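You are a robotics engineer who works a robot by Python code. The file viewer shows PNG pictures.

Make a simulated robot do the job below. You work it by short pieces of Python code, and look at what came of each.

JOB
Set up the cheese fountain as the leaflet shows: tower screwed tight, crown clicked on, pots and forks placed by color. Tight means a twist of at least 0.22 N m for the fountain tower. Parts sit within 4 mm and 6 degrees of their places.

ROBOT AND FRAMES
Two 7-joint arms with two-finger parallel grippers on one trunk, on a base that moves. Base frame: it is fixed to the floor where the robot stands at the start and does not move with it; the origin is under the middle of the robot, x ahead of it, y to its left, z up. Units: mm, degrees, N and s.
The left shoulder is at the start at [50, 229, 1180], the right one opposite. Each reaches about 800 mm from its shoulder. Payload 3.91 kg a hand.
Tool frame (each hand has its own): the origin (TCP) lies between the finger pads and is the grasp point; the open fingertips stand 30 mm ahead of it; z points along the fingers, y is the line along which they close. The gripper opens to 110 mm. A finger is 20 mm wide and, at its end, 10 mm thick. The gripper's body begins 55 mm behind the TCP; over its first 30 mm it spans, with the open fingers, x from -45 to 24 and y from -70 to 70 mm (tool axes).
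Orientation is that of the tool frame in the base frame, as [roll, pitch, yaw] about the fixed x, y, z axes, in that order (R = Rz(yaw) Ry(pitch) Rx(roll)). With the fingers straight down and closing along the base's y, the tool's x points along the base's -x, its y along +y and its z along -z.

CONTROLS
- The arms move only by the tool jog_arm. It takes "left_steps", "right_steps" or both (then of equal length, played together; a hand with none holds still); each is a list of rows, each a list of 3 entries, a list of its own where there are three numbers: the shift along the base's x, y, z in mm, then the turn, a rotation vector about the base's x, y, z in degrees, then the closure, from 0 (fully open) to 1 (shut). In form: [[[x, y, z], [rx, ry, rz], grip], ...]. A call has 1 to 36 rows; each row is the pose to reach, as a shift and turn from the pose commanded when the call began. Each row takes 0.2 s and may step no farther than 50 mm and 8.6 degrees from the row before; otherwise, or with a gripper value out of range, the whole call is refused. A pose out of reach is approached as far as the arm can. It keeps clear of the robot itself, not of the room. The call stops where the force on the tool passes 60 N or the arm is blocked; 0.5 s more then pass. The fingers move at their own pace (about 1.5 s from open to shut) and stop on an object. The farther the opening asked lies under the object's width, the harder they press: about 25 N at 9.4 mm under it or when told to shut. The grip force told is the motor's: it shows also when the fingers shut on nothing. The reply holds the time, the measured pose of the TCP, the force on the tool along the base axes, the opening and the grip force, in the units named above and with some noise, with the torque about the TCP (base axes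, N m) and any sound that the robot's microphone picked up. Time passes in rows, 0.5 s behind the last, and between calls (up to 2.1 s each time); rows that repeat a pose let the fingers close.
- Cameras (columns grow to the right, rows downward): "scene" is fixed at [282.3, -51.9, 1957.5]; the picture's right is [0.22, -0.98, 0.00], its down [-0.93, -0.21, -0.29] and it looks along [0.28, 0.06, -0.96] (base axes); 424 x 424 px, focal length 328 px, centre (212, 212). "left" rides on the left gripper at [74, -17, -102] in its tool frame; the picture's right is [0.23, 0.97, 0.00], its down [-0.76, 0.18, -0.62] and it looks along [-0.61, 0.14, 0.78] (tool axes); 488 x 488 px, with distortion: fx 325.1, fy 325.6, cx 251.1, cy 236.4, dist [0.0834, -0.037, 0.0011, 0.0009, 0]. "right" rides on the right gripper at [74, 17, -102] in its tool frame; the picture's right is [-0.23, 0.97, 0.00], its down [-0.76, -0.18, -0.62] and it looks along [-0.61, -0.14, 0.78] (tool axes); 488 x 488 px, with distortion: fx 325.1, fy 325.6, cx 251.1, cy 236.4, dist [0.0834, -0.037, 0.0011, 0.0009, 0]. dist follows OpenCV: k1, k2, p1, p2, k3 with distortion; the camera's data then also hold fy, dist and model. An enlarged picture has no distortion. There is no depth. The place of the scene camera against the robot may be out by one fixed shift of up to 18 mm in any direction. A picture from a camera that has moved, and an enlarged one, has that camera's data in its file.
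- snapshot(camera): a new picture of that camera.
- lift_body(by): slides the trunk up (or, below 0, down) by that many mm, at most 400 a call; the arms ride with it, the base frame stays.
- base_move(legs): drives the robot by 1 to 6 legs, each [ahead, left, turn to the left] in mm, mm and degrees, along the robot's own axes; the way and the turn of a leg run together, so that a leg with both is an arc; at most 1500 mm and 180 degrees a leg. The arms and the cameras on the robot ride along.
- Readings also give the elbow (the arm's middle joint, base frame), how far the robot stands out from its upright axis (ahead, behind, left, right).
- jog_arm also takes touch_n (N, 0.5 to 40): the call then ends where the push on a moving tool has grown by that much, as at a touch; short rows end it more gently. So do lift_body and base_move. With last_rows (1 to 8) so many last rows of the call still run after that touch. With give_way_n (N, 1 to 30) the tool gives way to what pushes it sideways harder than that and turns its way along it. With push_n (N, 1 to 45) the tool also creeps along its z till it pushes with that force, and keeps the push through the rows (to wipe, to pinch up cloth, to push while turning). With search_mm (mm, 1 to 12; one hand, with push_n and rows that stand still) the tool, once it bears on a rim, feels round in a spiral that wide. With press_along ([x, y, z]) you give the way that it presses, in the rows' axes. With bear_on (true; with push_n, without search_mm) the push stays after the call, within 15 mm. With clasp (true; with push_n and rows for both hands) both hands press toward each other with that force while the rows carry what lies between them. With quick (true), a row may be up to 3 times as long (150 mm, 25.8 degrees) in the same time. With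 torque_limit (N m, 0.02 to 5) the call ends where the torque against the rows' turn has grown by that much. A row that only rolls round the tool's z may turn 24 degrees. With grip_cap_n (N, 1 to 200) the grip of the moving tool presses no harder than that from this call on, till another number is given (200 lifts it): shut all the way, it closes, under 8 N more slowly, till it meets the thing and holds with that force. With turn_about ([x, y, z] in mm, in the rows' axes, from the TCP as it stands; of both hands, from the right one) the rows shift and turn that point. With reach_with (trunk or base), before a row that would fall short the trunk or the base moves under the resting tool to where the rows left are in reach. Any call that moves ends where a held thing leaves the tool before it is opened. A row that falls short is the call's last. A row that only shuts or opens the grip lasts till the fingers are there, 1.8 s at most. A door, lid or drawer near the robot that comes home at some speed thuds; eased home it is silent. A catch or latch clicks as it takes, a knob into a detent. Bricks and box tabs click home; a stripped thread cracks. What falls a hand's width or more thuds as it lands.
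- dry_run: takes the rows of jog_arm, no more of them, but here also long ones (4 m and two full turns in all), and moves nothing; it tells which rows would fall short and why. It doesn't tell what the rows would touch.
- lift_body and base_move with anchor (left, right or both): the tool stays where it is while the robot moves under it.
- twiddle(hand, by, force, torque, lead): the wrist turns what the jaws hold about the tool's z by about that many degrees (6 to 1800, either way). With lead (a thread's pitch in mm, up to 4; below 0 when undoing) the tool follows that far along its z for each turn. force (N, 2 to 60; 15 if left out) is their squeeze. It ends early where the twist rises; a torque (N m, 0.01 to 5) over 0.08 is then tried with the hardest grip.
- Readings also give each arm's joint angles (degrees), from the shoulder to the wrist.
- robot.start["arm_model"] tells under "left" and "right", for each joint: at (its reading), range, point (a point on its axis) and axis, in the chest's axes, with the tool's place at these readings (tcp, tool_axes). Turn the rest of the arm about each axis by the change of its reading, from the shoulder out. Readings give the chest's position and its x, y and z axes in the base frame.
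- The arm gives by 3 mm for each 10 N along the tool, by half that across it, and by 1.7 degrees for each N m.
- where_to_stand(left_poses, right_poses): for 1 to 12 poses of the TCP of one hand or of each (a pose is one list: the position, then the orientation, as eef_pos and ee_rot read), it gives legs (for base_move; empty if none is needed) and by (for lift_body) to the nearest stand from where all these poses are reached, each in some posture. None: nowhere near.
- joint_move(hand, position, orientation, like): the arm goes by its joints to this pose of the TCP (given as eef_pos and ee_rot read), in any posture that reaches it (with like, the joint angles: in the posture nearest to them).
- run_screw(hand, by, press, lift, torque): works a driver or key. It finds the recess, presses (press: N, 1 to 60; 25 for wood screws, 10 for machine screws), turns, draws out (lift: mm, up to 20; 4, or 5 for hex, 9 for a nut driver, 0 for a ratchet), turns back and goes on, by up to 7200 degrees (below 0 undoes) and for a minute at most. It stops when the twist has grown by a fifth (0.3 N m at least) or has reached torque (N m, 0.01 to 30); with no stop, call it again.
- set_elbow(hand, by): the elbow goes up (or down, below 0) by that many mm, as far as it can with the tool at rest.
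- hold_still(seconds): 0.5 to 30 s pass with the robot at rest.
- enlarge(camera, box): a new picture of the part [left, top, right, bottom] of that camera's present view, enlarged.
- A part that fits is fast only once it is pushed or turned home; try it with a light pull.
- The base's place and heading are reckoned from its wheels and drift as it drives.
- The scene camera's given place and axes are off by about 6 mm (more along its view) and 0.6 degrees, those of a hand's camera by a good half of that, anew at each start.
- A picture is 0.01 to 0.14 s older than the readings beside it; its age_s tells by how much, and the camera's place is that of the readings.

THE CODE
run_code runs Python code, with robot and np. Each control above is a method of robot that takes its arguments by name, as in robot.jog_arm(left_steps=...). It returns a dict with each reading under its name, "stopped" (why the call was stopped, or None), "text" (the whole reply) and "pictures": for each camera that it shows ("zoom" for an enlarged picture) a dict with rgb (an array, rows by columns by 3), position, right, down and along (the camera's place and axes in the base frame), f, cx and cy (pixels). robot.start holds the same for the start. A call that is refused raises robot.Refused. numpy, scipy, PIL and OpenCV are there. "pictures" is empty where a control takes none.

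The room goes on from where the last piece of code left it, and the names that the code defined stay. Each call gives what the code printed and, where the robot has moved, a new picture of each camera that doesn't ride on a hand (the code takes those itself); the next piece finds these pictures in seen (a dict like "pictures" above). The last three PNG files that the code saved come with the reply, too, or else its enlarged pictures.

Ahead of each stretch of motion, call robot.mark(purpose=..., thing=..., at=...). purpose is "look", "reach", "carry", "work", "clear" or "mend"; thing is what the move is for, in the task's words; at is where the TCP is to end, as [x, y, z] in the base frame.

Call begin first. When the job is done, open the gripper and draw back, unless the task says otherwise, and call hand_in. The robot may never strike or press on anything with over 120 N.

Request:
begin()

```text
The code runs in /workdir/runs/start0.
time: 0.0
left_eef_pos: [410.0, 163.7, 1114.2]
left_ee_rot: [-180.0, 0.0, -180.0]
left_wrist_force: [0.0, 0.1, 0.1]
left_ft_torque: [0.0, 0.01, -0.01]
left_width: 110.0
left_grip_force: 0.0
left_joint angles: [92.0, 41.3, -69.0, 109.1, -80.9, 110.5, -110.2]
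left_elbow: [293.6, 416.4, 1195.8]
right_eef_pos: [313.7, -160.7, 1137.8]
right_ee_rot: [-179.9, 0.1, -179.9]
right_wrist_force: [0.3, 0.6, 0.9]
right_ft_torque: [0.0, -0.02, -0.01]
right_width: 110.0
right_grip_force: 0.1
right_joint angles: [90.9, 43.1, -58.2, 126.6, 111.3, -115.1, 88.4]
right_elbow: [290.2, -430.5, 1193.9]
trunk travel left (down, up): [-400.0, 103.0]
robot x, y, heading: [-0.4, -1.7, 0.3]
stands out: [455.0, 295.0, 487.0, 498.0]
chest position: [-0.5, -1.0, 1180.6]
chest axes: [[1.0, 0.0, 0.0], [0.0, 1.0, 0.0], [0.0, 0.0, 1.0]]
at 0 s; pictures: scene
```

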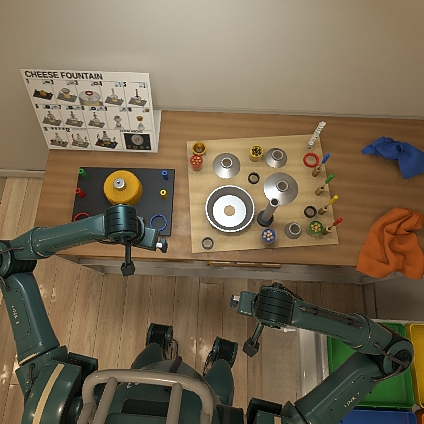

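```python
from PIL import Image
import cv2
print(robot.start.keys())
def save(p,name,scale=1):
    im=Image.fromarray(p['rgb'].astype(np.uint8))
    if scale!=1: im=im.resize((int(im.width*scale),int(im.height*scale)),Image.LANCZOS)
    im.save(name)
r=robot.enlarge(camera='scene',box=[15,55,165,205])
print(r['text'])
p=r['pictures']['zoom']; print(p['rgb'].shape, {k:v for k,v in p.items() if k!='rgb'})
save(p,'a.png',2)
r=robot.enlarge(camera='scene',box=[180,105,345,270])
save(r['pictures']['zoom'],'b.png',2)
r=robot.enlarge(camera='scene',box=[60,140,190,270])
save(r['pictures']['zoom'],'c.png',2)
```

```text
dict_keys(['stopped', 'text', 'time', 'left_eef_pos', 'left_ee_rot', 'left_wrist_force', 'left_ft_torque', 'left_width', 'left_grip_force', 'left_joint angles', 'left_elbow', 'right_eef_pos', 'right_ee_rot', 'right_wrist_force', 'right_ft_torque', 'right_width', 'right_grip_force', 'right_joint angles', 'right_elbow', 'trunk travel left (down, up)', 'robot x, y, heading', 'stands out', 'chest position', 'chest axes', 'pictures', 'arm_model'])
2.83 times; it has an f, cx and cy of its own
(424, 424, 3) {'position': array([ 282.3,  -51.9, 1957.5]), 'right': array([ 0.2184, -0.9759,  0.    ]), 'down': array([-0.9338, -0.209 , -0.2906]), 'along': array([ 0.2836,  0.0635, -0.9569]), 'f': 925.6, 'cx': 556.9, 'cy': 443.8, 'age_s': 0.069}
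at 0 s; pictures: a.png, b.png, c.png
```

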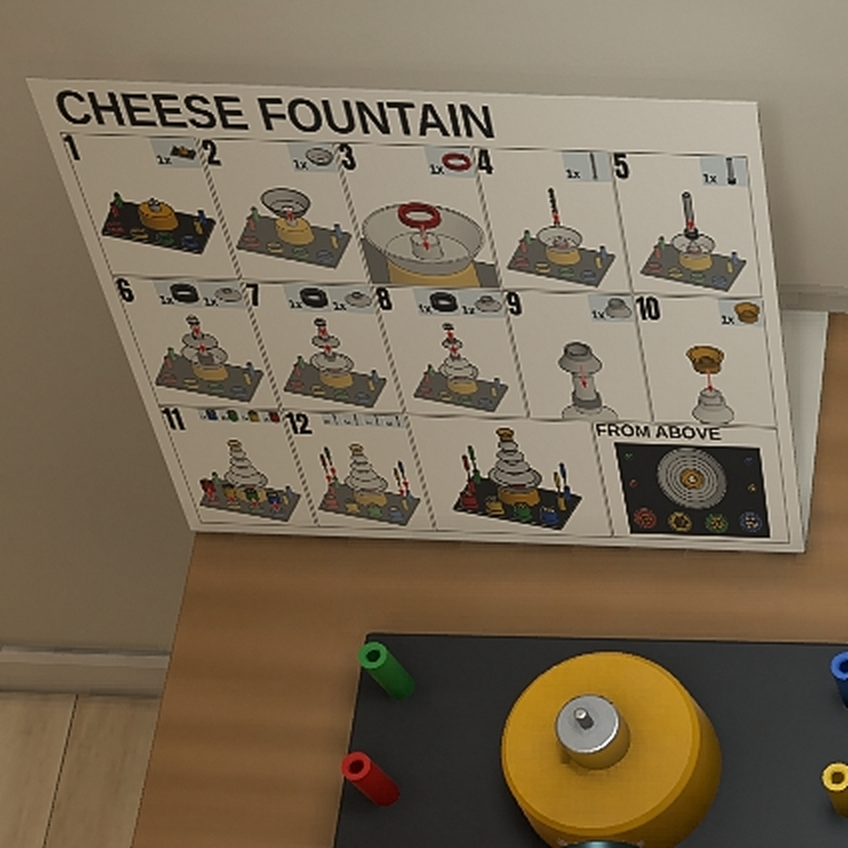

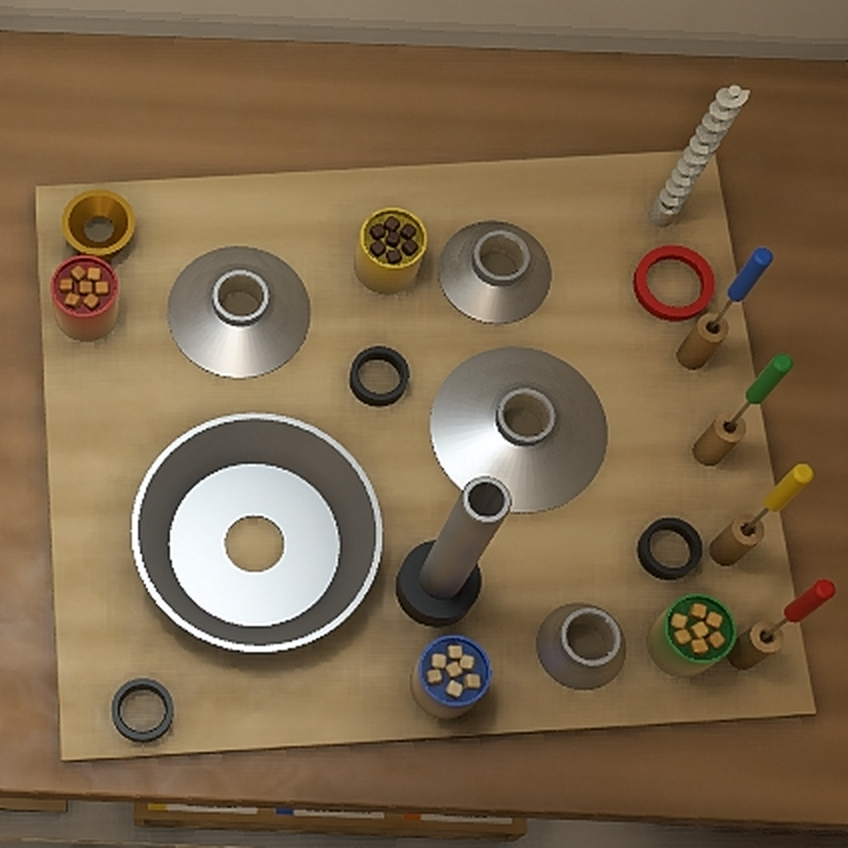

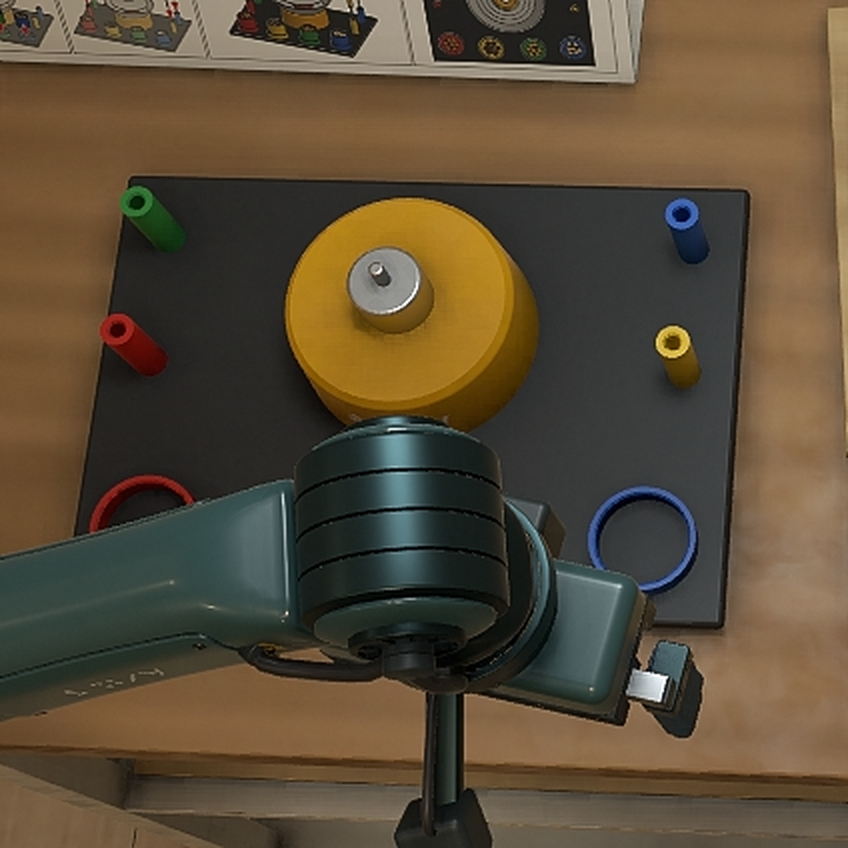

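```python
def Z(cam,box):
    return robot.enlarge(camera=cam,box=[int(round(b)) for b in box])['pictures']['zoom']
save(Z('scene',[22,72,92,142]),'a.png',2.4)
save(Z('scene',[86,74,156,144]),'b.png',2.4)
save(Z('scene',[44,98,114,168]),'c.png',2.4)
```

```text
at 0 s; pictures: a.png, b.png, c.png
```

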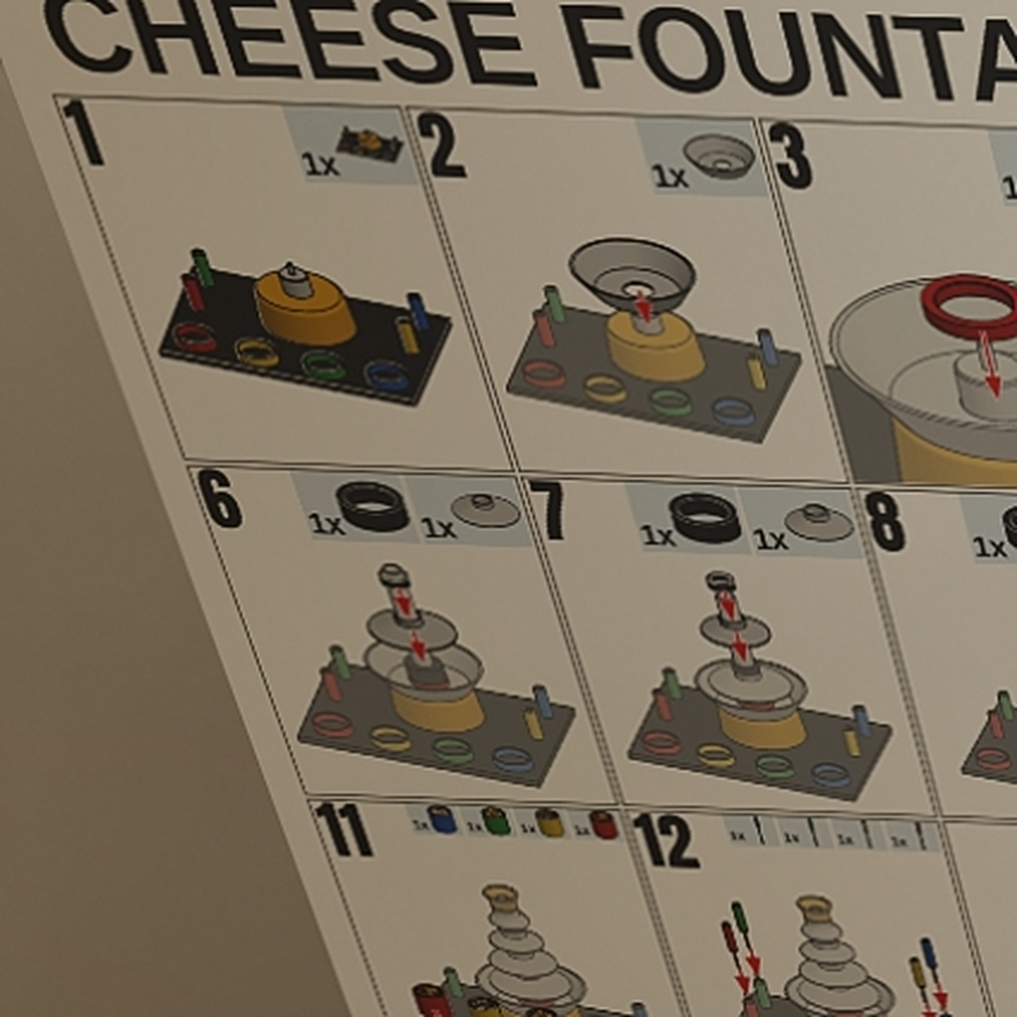

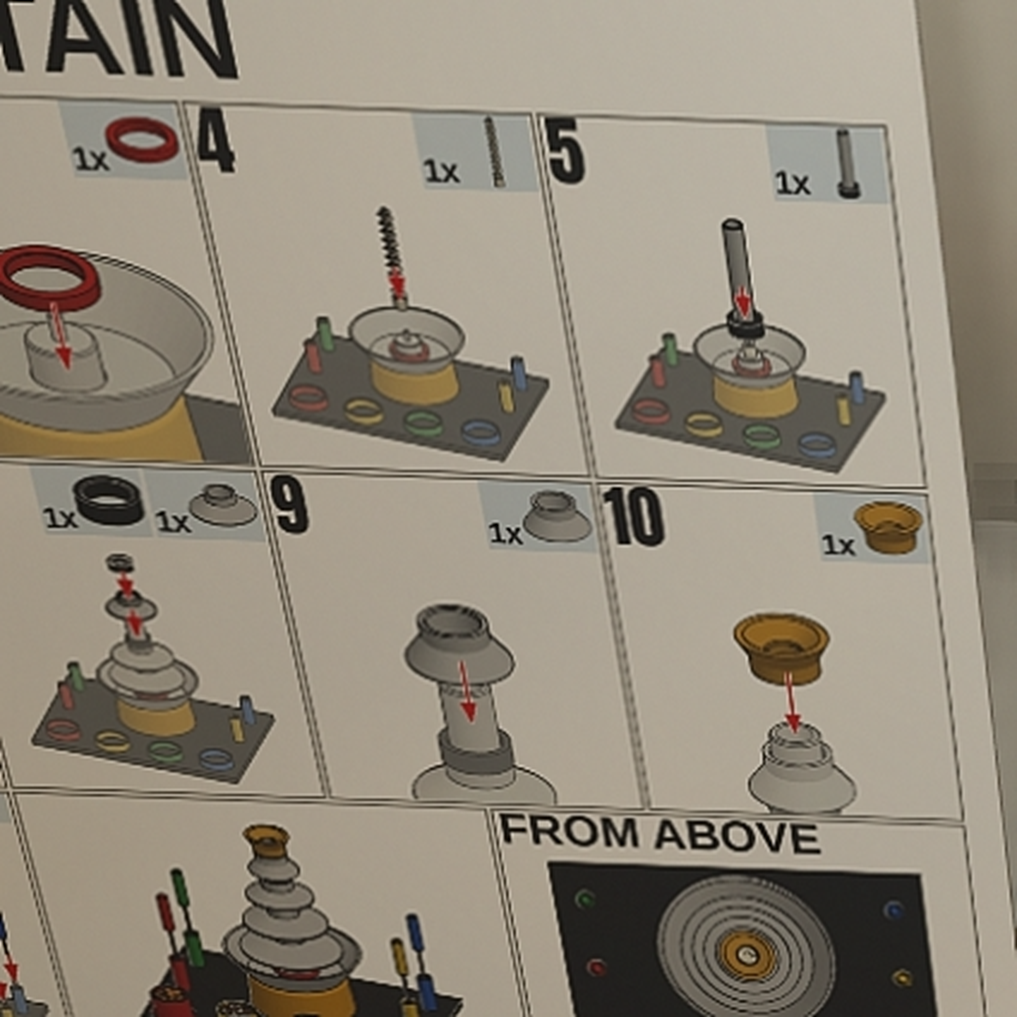

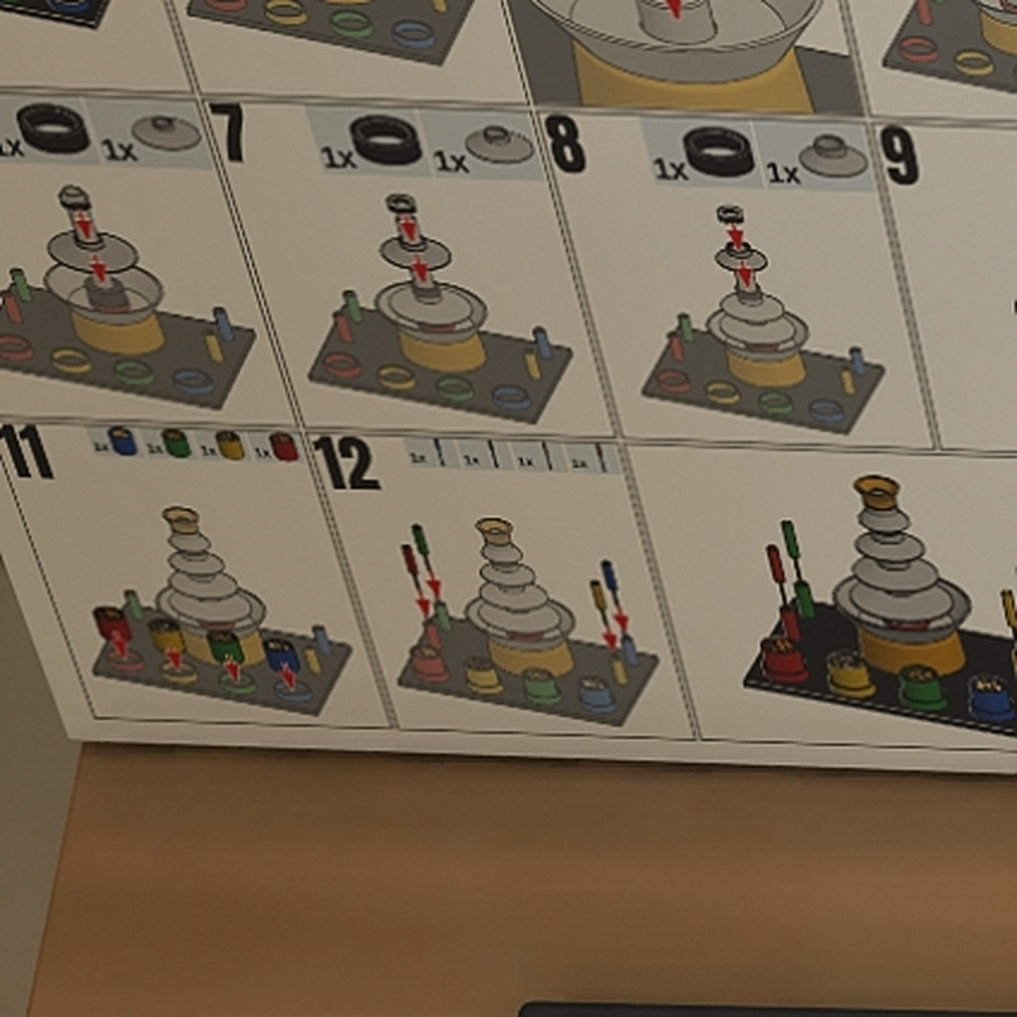

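```python
L0=robot.snapshot(camera='left')['pictures']['left']
R0=robot.snapshot(camera='right')['pictures']['right']
save(L0,'a.png',2); save(R0,'b.png',2)
save(Z('scene',[92,100,162,170]),'c.png',2.4)
print({k:v for k,v in L0.items() if k!='rgb'})
print({k:v for k,v in R0.items() if k!='rgb'})
print(robot.start['arm_model'])
```

```text
{'position': array([ 338. ,  146.3, 1214.9]), 'right': array([-0.2263,  0.974 , -0.001 ]), 'down': array([0.7616, 0.1777, 0.6232]), 'along': array([ 0.6072,  0.1402, -0.7821]), 'f': 325.1, 'cx': 251.1, 'cy': 236.4, 'fy': 325.6, 'dist': array([ 0.0834, -0.037 ,  0.0011,  0.0009,  0.    ]), 'model': 'radial', 'age_s': 0.087}
{'position': array([ 240.1, -143.2, 1239.1]), 'right': array([ 2.262e-01,  9.741e-01, -8.000e-04]), 'down': array([ 0.762 , -0.1765,  0.6231]), 'along': array([ 0.6068, -0.1415, -0.7821]), 'f': 325.1, 'cx': 251.1, 'cy': 236.4, 'fy': 325.6, 'dist': array([ 0.0834, -0.037 ,  0.0011,  0.0009,  0.    ]), 'model': 'radial', 'age_s': 0.091}
{'left': {'at': [91.98, 41.25, -68.98, 109.12, -80.87, 110.48, -110.2], 'range': [[-66.0, 170.0], [-23.0, 147.0], [-147.0, 147.0], [2.0, 144.0], [-164.0, 164.0], [-115.0, 115.0], [-172.0, 172.0]], 'point': [[50.0, 164.6, 0.0], [50.0, 229.0, 0.0], [119.9, 290.3, 2.4], [295.0, 419.4, 15.6], [344.2, 342.8, 52.2], [410.2, 163.5, 123.7], [410.2, 163.5, 68.7]], 'axis': [[0.0, -1.0, 0.0], [-0.0345, 0.0, 0.9994], [-0.7514, -0.6594, -0.0259], [0.2685, -0.2696, -0.9248], [-0.3235, 0.879, -0.3502], [0.9384, 0.3454, 0.0002], [-0.0003, 0.0002, 1.0]], 'slides': [False, False, False, False, False, False, False], 'tcp': [410.2, 163.5, -66.3], 'tool_axes': [[-1.0, -0.0002, -0.0003], [-0.0002, 1.0, -0.0002], [0.0003, -0.0002, -1.0]]}, 'right': {'at': [90.87, 43.1, -58.17, 126.55, 111.25, -115.08, 88.42],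 'range': [[-66.0, 170.0], [-23.0, 147.0], [-147.0, 147.0], [2.0, 144.0], [-164.0, 164.0], [-115.0, 115.0], [-172.0, 172.0]], 'point': [[50.0, -164.6, 0.0], [50.0, -229.0, 0.0], [117.9, -292.5, 1.0], [287.8, -428.4, 14.1], [308.7, -345.1, 61.4], [313.9, -160.4, 147.9], [313.8, -160.4, 92.9]], 'axis': [[0.0, -1.0, 0.0], [0.0151, 0.0, -0.9999], [0.7301, -0.6832, 0.011], [-0.3731, -0.3851, 0.8441], [0.0251, 0.9053, 0.4241], [0.9996, -0.0276, -0.0002], [-0.0002, 0.0002, -1.0]], 'slides': [False, False, False, False, False, False, False], 'tcp': [313.8, -160.4, -42.1], 'tool_axes': [[-1.0, 0.0001, 0.0002], [0.0001, 1.0, 0.0002], [-0.0002, 0.0002, -1.0]]}}
at 0 s; pictures: a.png, b.png, c.png
```

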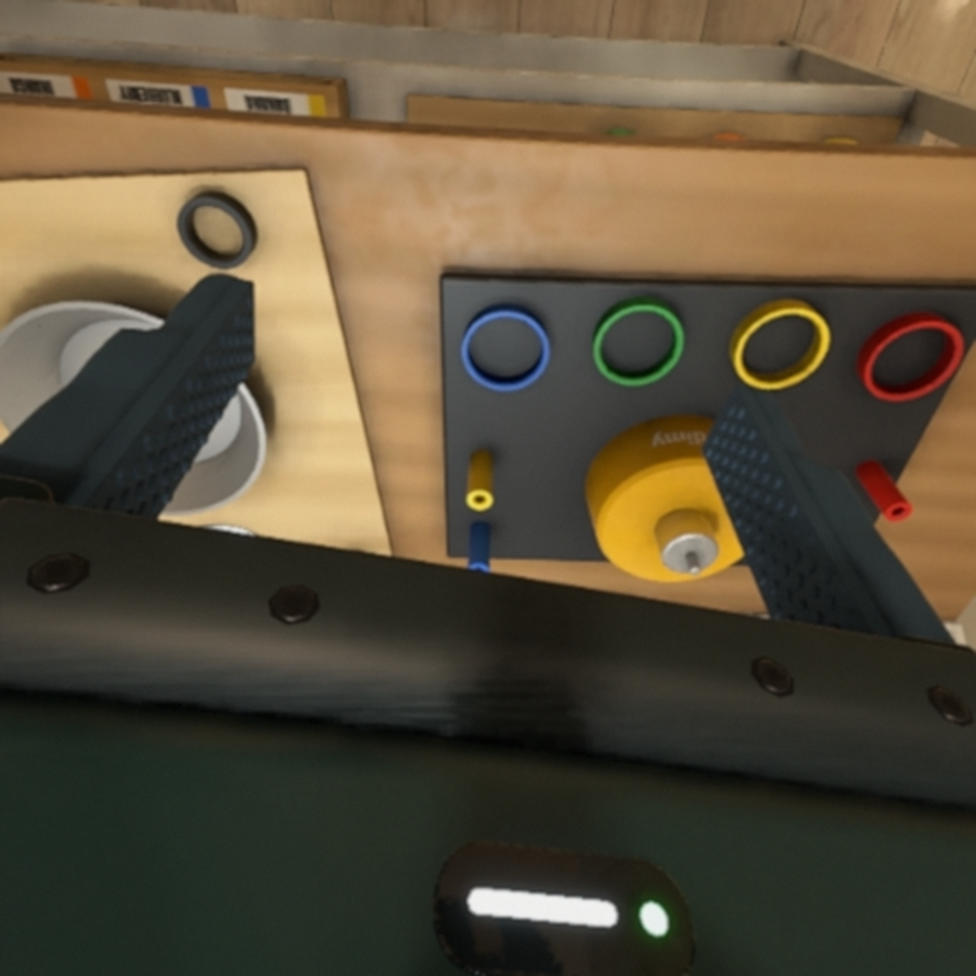

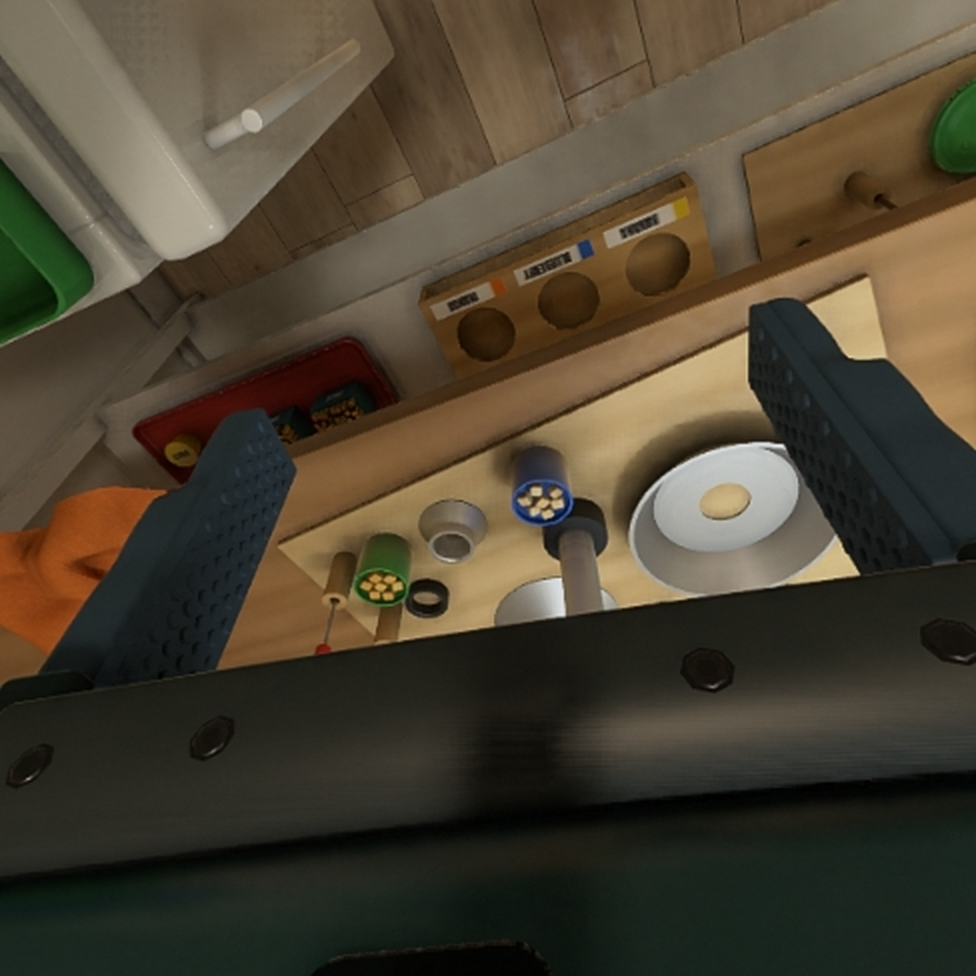

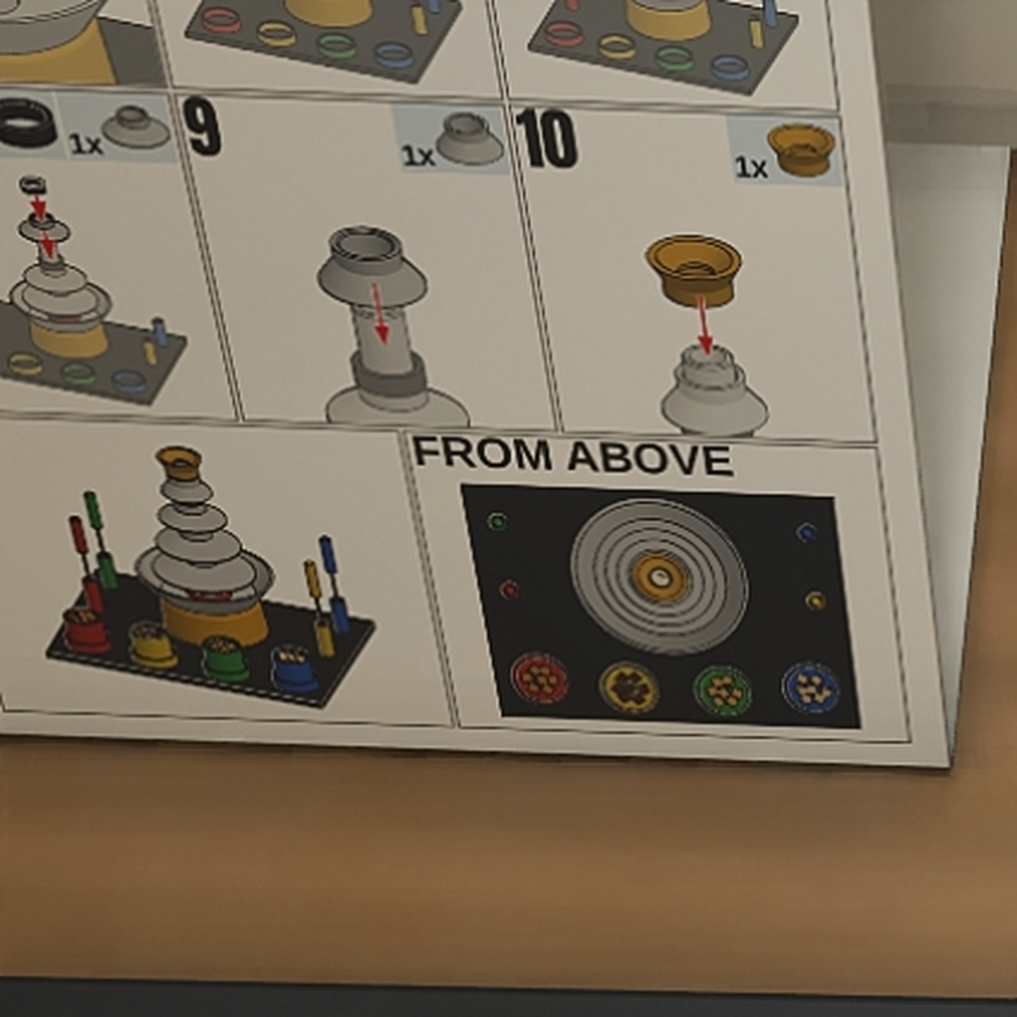

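```python
from scipy.spatial.transform import Rotation as Rot
from scipy.optimize import least_squares
def ray(p,u,v):
    u=float(u);v=float(v)
    fy=p.get('fy',p['f'])
    if 'dist' in p and p['dist'] is not None and np.any(p['dist']):
        K=np.array([[p['f'],0,p['cx']],[0,fy,p['cy']],[0,0,1]])
        x,y=cv2.undistortPoints(np.array([[[u,v]]]),K,np.array(p['dist']))[0,0]
    else:
        x=(u-p['cx'])/p['f']; y=(v-p['cy'])/fy
    d=x*p['right']+y*p['down']+p['along']
    return np.array(p['position'],float), d/np.linalg.norm(d)
def proj(p,X):
    X=np.atleast_2d(np.array(X,float))-p['position']
    x=X@p['right'];y=X@p['down'];z=X@p['along']
    x=x/z;y=y/z
    if 'dist' in p and p['dist'] is not None and np.any(p['dist']):
        k1,k2,p1,p2,k3=p['dist']; r2=x*x+y*y
        rad=1+k1*r2+k2*r2*r2+k3*r2**3
        x,y=x*rad+2*p1*x*y+p2*(r2+2*x*x), y*rad+p1*(r2+2*y*y)+2*p2*x*y
    return np.stack([x*p['f']+p['cx'],y*p.get('fy',p['f'])+p['cy']],1)
def onz(p,u,v,z):
    o,d=ray(p,u,v); return o+d*(z-o[2])/d[2]
def tri(*obs):
    A=np.zeros((3,3));b=np.zeros(3);rs=[]
    for p,u,v in obs:
        o,d=ray(p,u,v);M=np.eye(3)-np.outer(d,d);A+=M;b+=M@o;rs.append((o,M))
    X=np.linalg.solve(A,b)
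    return X,[float(np.linalg.norm(M@(X-o))) for o,M in rs]
S0=robot.snapshot(camera='scene')['pictures']['scene']
SA=Z('scene',[184,192,254,262]); SB=Z('scene',[240,190,310,260]); SC=Z('scene',[278,186,348,256])
SD=Z('scene',[182,128,252,198]); SE=Z('scene',[236,136,306,206]); SF=Z('scene',[276,118,346,188])
SG=Z('scene',[70,156,140,226]); SH=Z('scene',[112,162,182,232]);SI=Z('scene',[112,180,182,250])
save(SA,'a.png',2);save(SB,'b.png',2);save(SC,'c.png',2)
print({k:v for k,v in SA.items() if k!='rgb'})
```

```text
{'position': array([ 282.3,  -51.9, 1957.5]), 'right': array([ 0.2184, -0.9759,  0.    ]), 'down': array([-0.9338, -0.209 , -0.2906]), 'along': array([ 0.2836,  0.0635, -0.9569]), 'f': 1983.4, 'cx': 169.6, 'cy': 121.1, 'age_s': 0.069}
at 0 s; pictures: a.png, b.png, c.png
```

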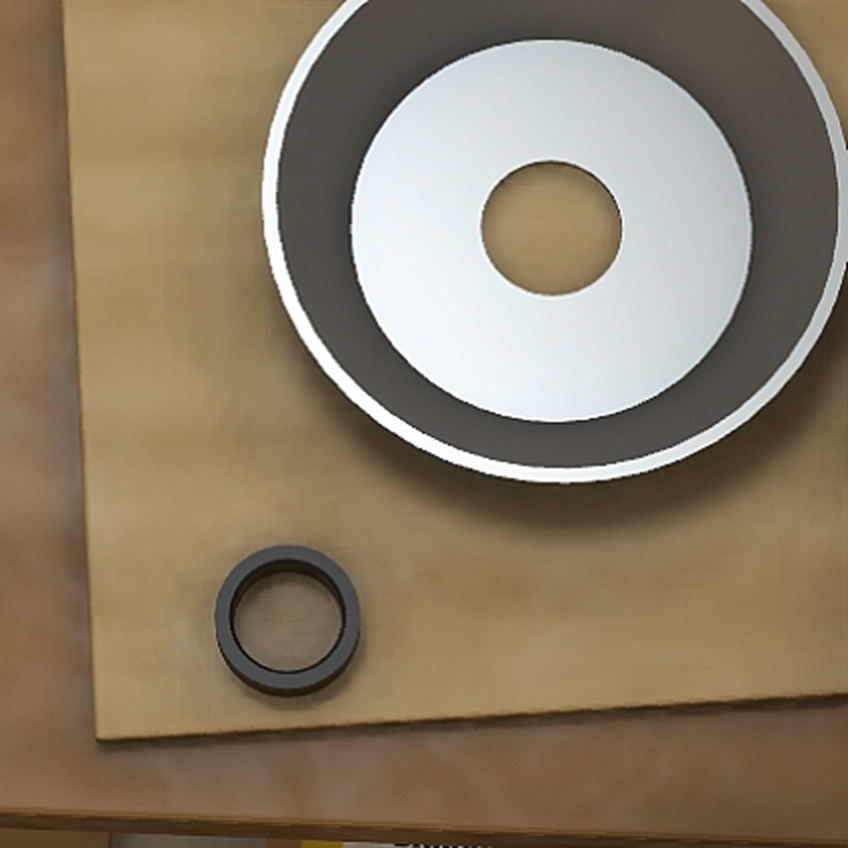

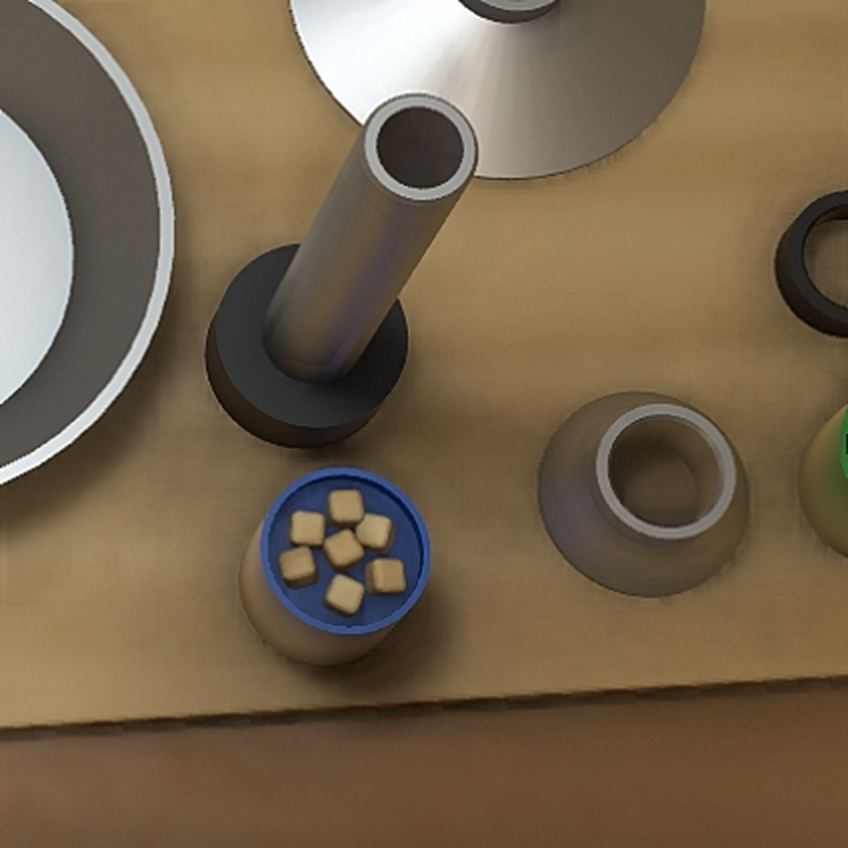

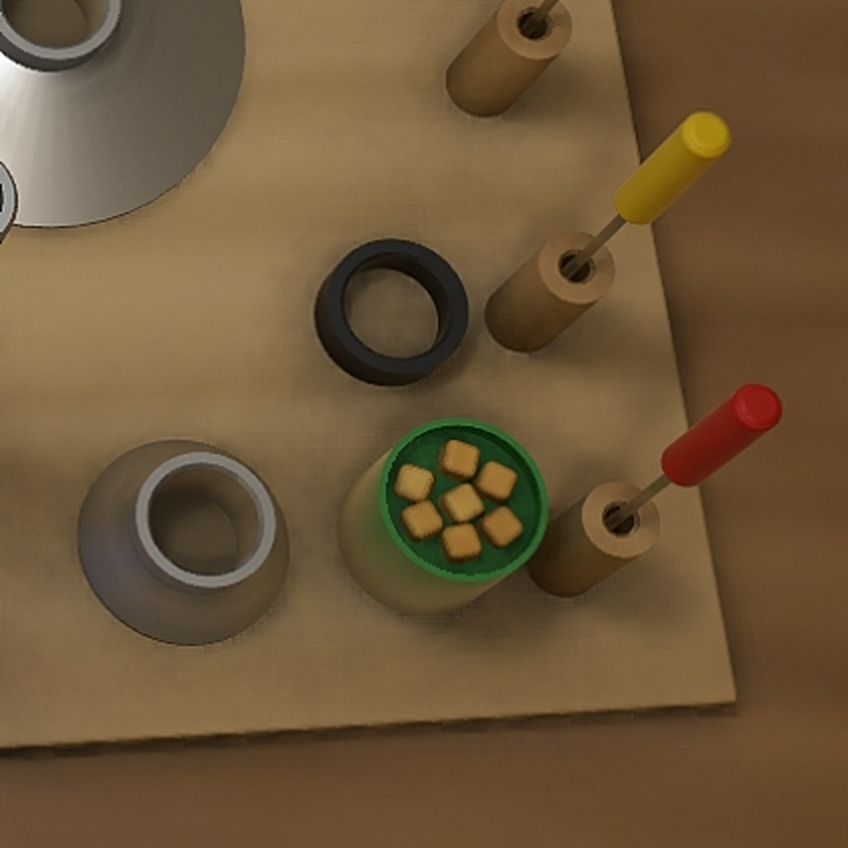

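```python
save(SD,'a.png',2);save(SE,'b.png',2);save(SF,'c.png',2)
```

```text
at 0 s; pictures: a.png, b.png, c.png
```

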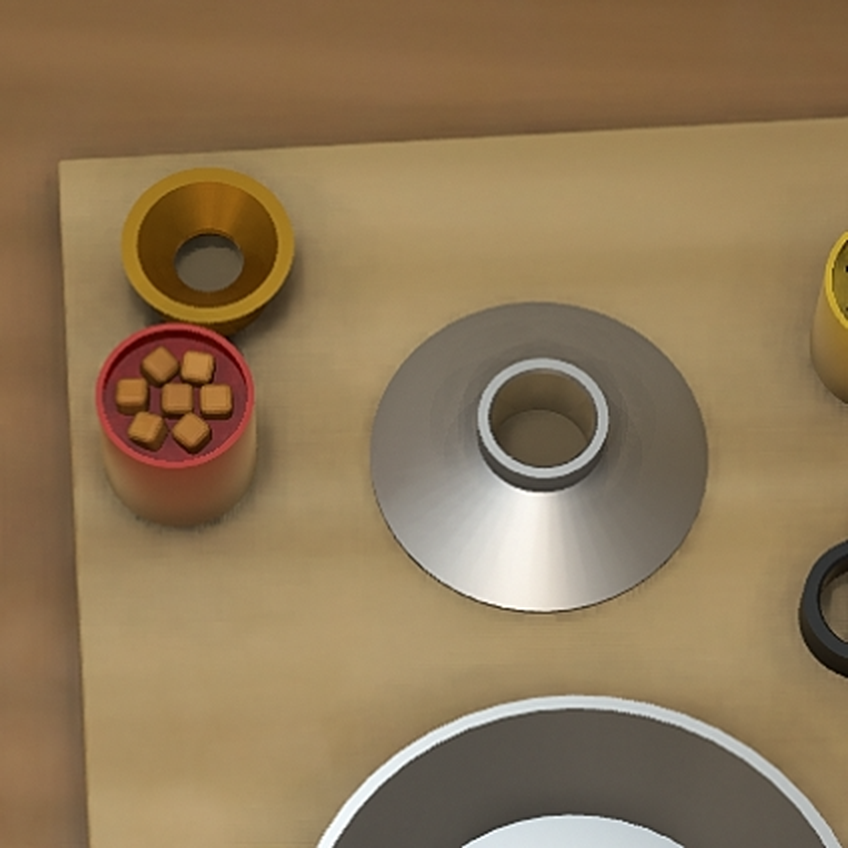

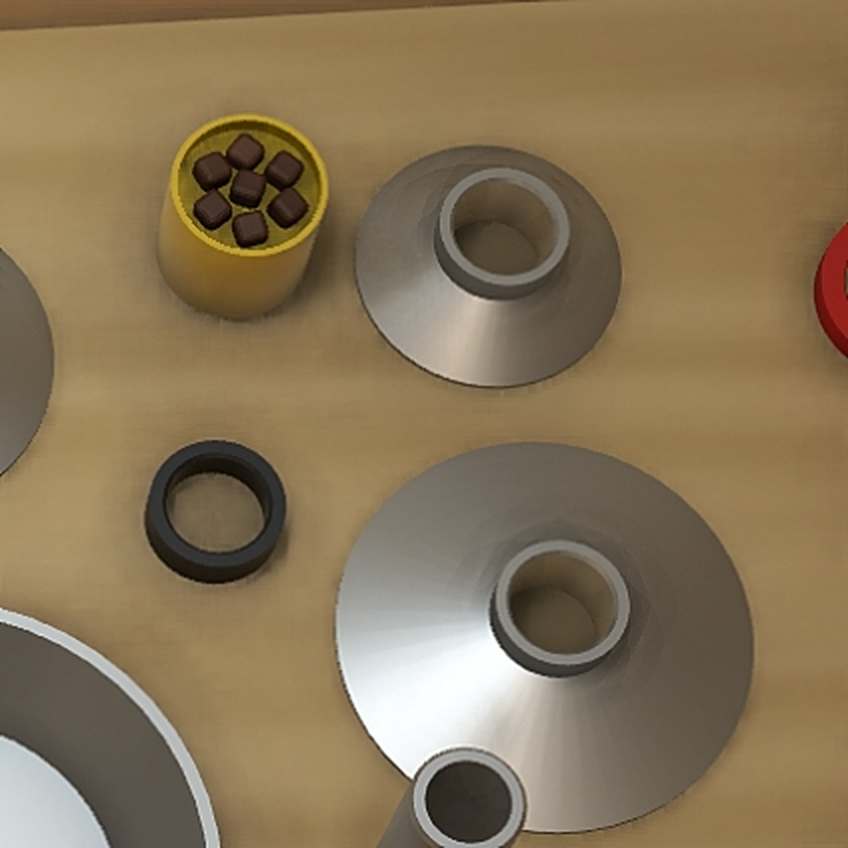

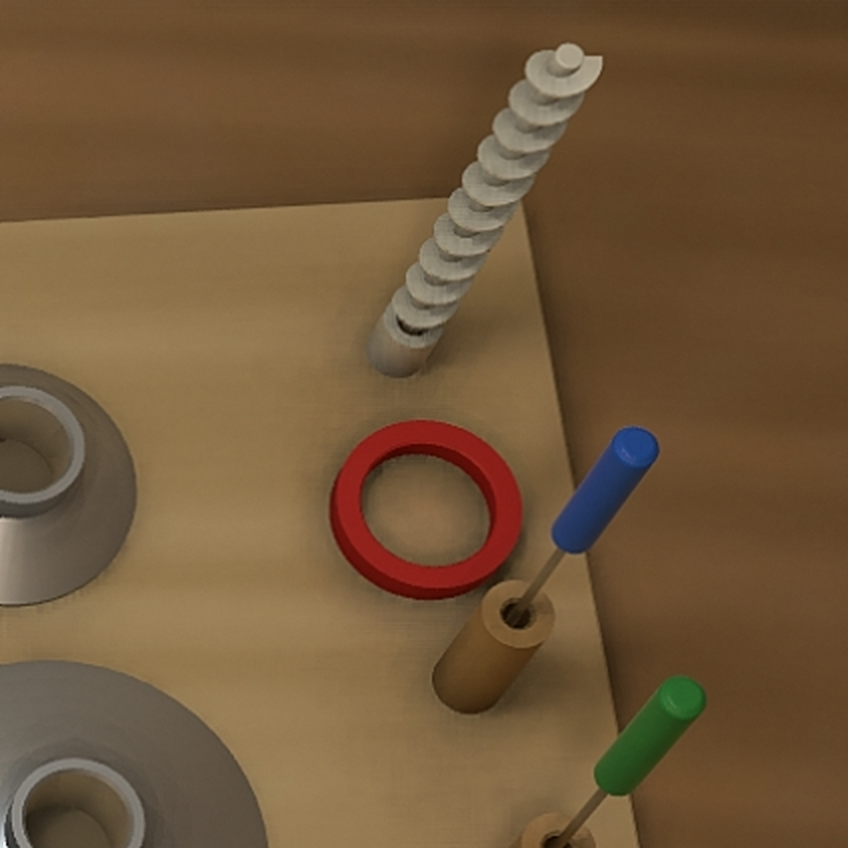

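```python
save(SG,'a.png',2);save(SH,'b.png',2)
LA=Z('left',[210,110,488,388]); save(LA,'c.png',2)
print({k:v for k,v in LA.items() if k!='rgb'})
```

```text
{'position': array([ 338. ,  146.3, 1214.9]), 'right': array([-0.2263,  0.974 , -0.001 ]), 'down': array([0.7616, 0.1777, 0.6232]), 'along': array([ 0.6072,  0.1402, -0.7821]), 'f': 580.1, 'cx': 76.2, 'cy': 222.6, 'age_s': 0.087}
at 0 s; pictures: a.png, b.png, c.png
```

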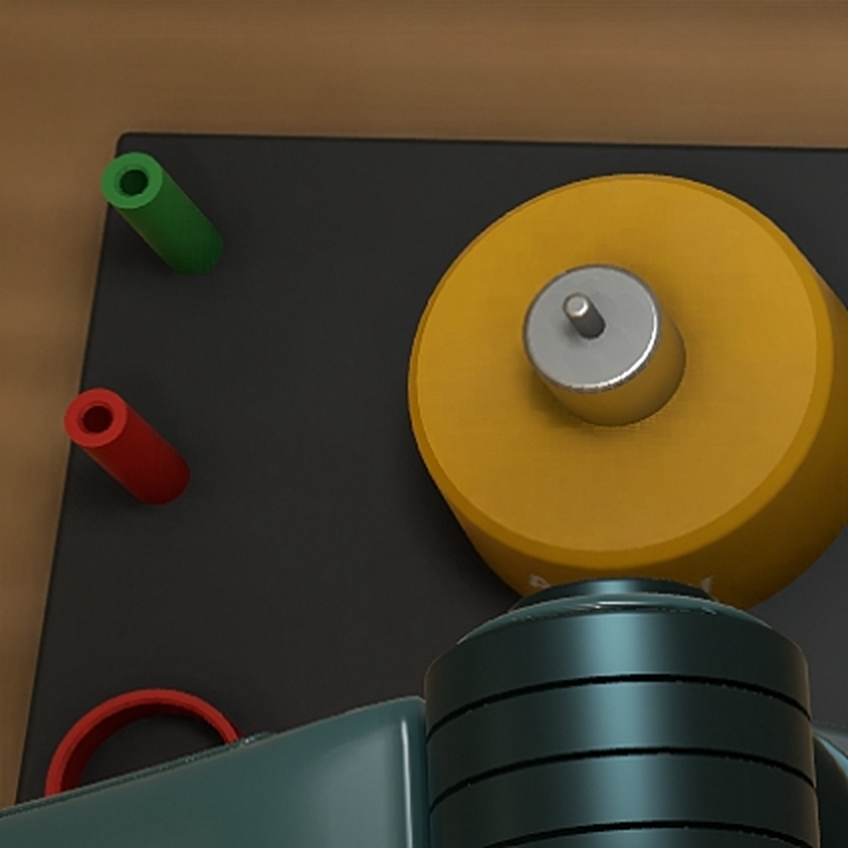

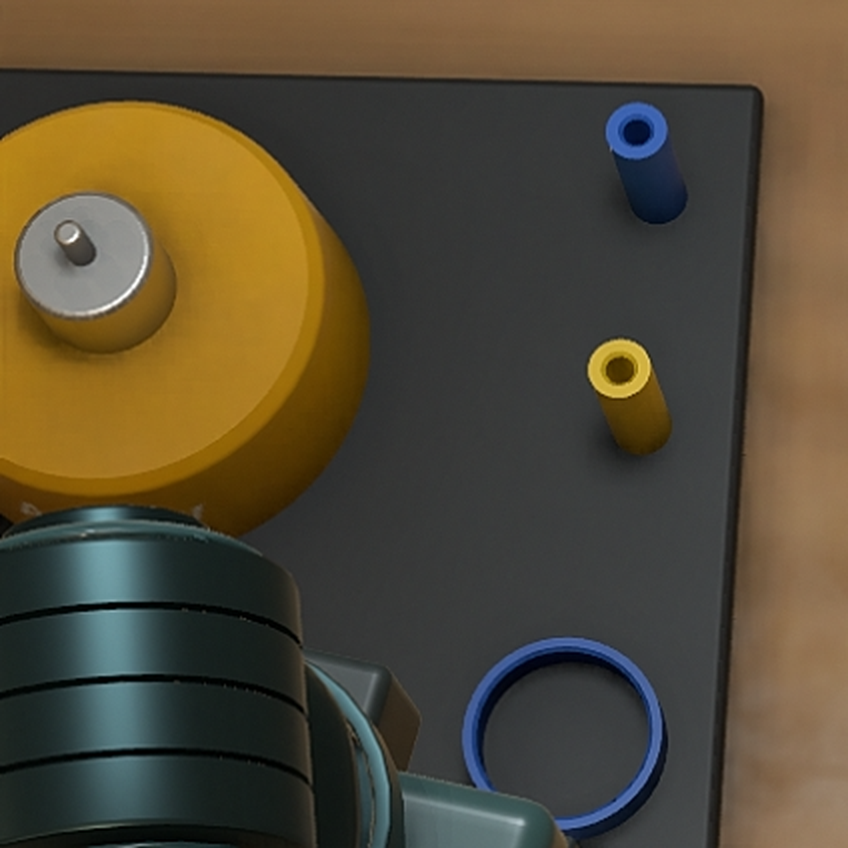

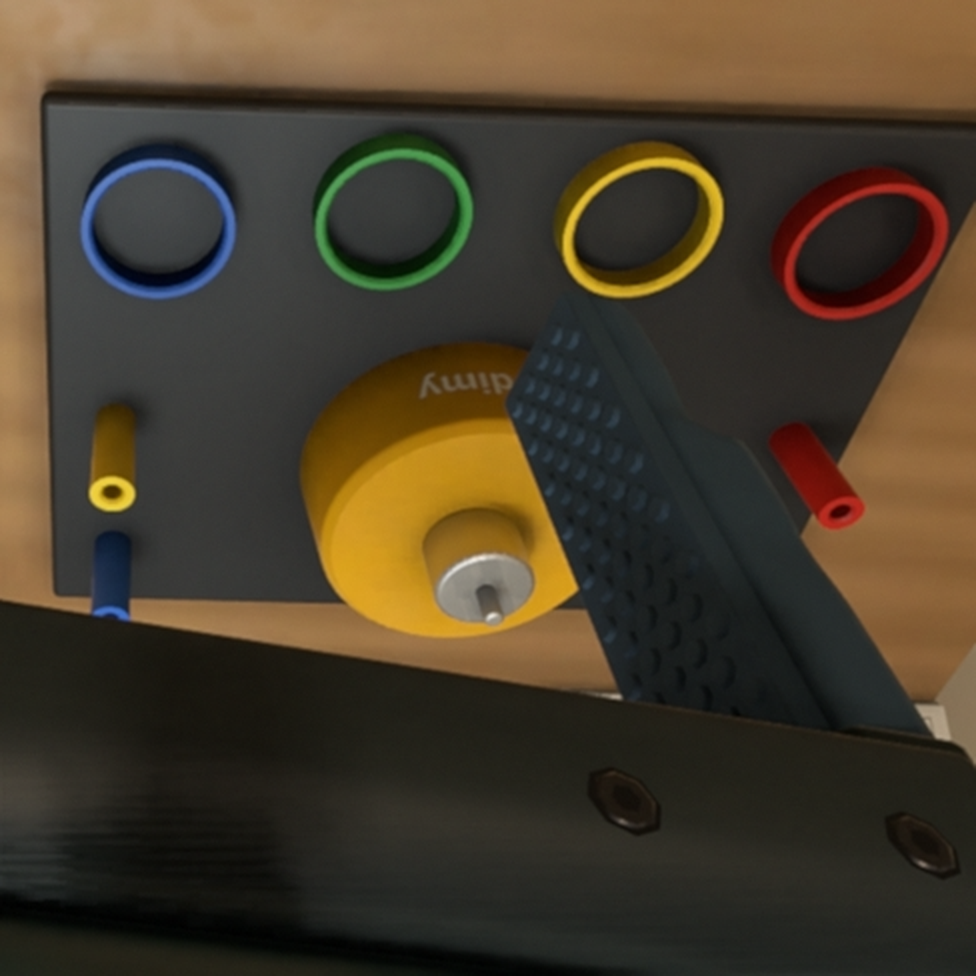

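```python
LB=Z('left',[0,60,200,260]); save(LB,'a.png',2)
RA=Z('right',[130,205,280,355]); save(RA,'b.png',2)
RB=Z('right',[250,125,450,325]); save(RB,'c.png',2)
```

```text
at 0 s; pictures: a.png, b.png, c.png
```

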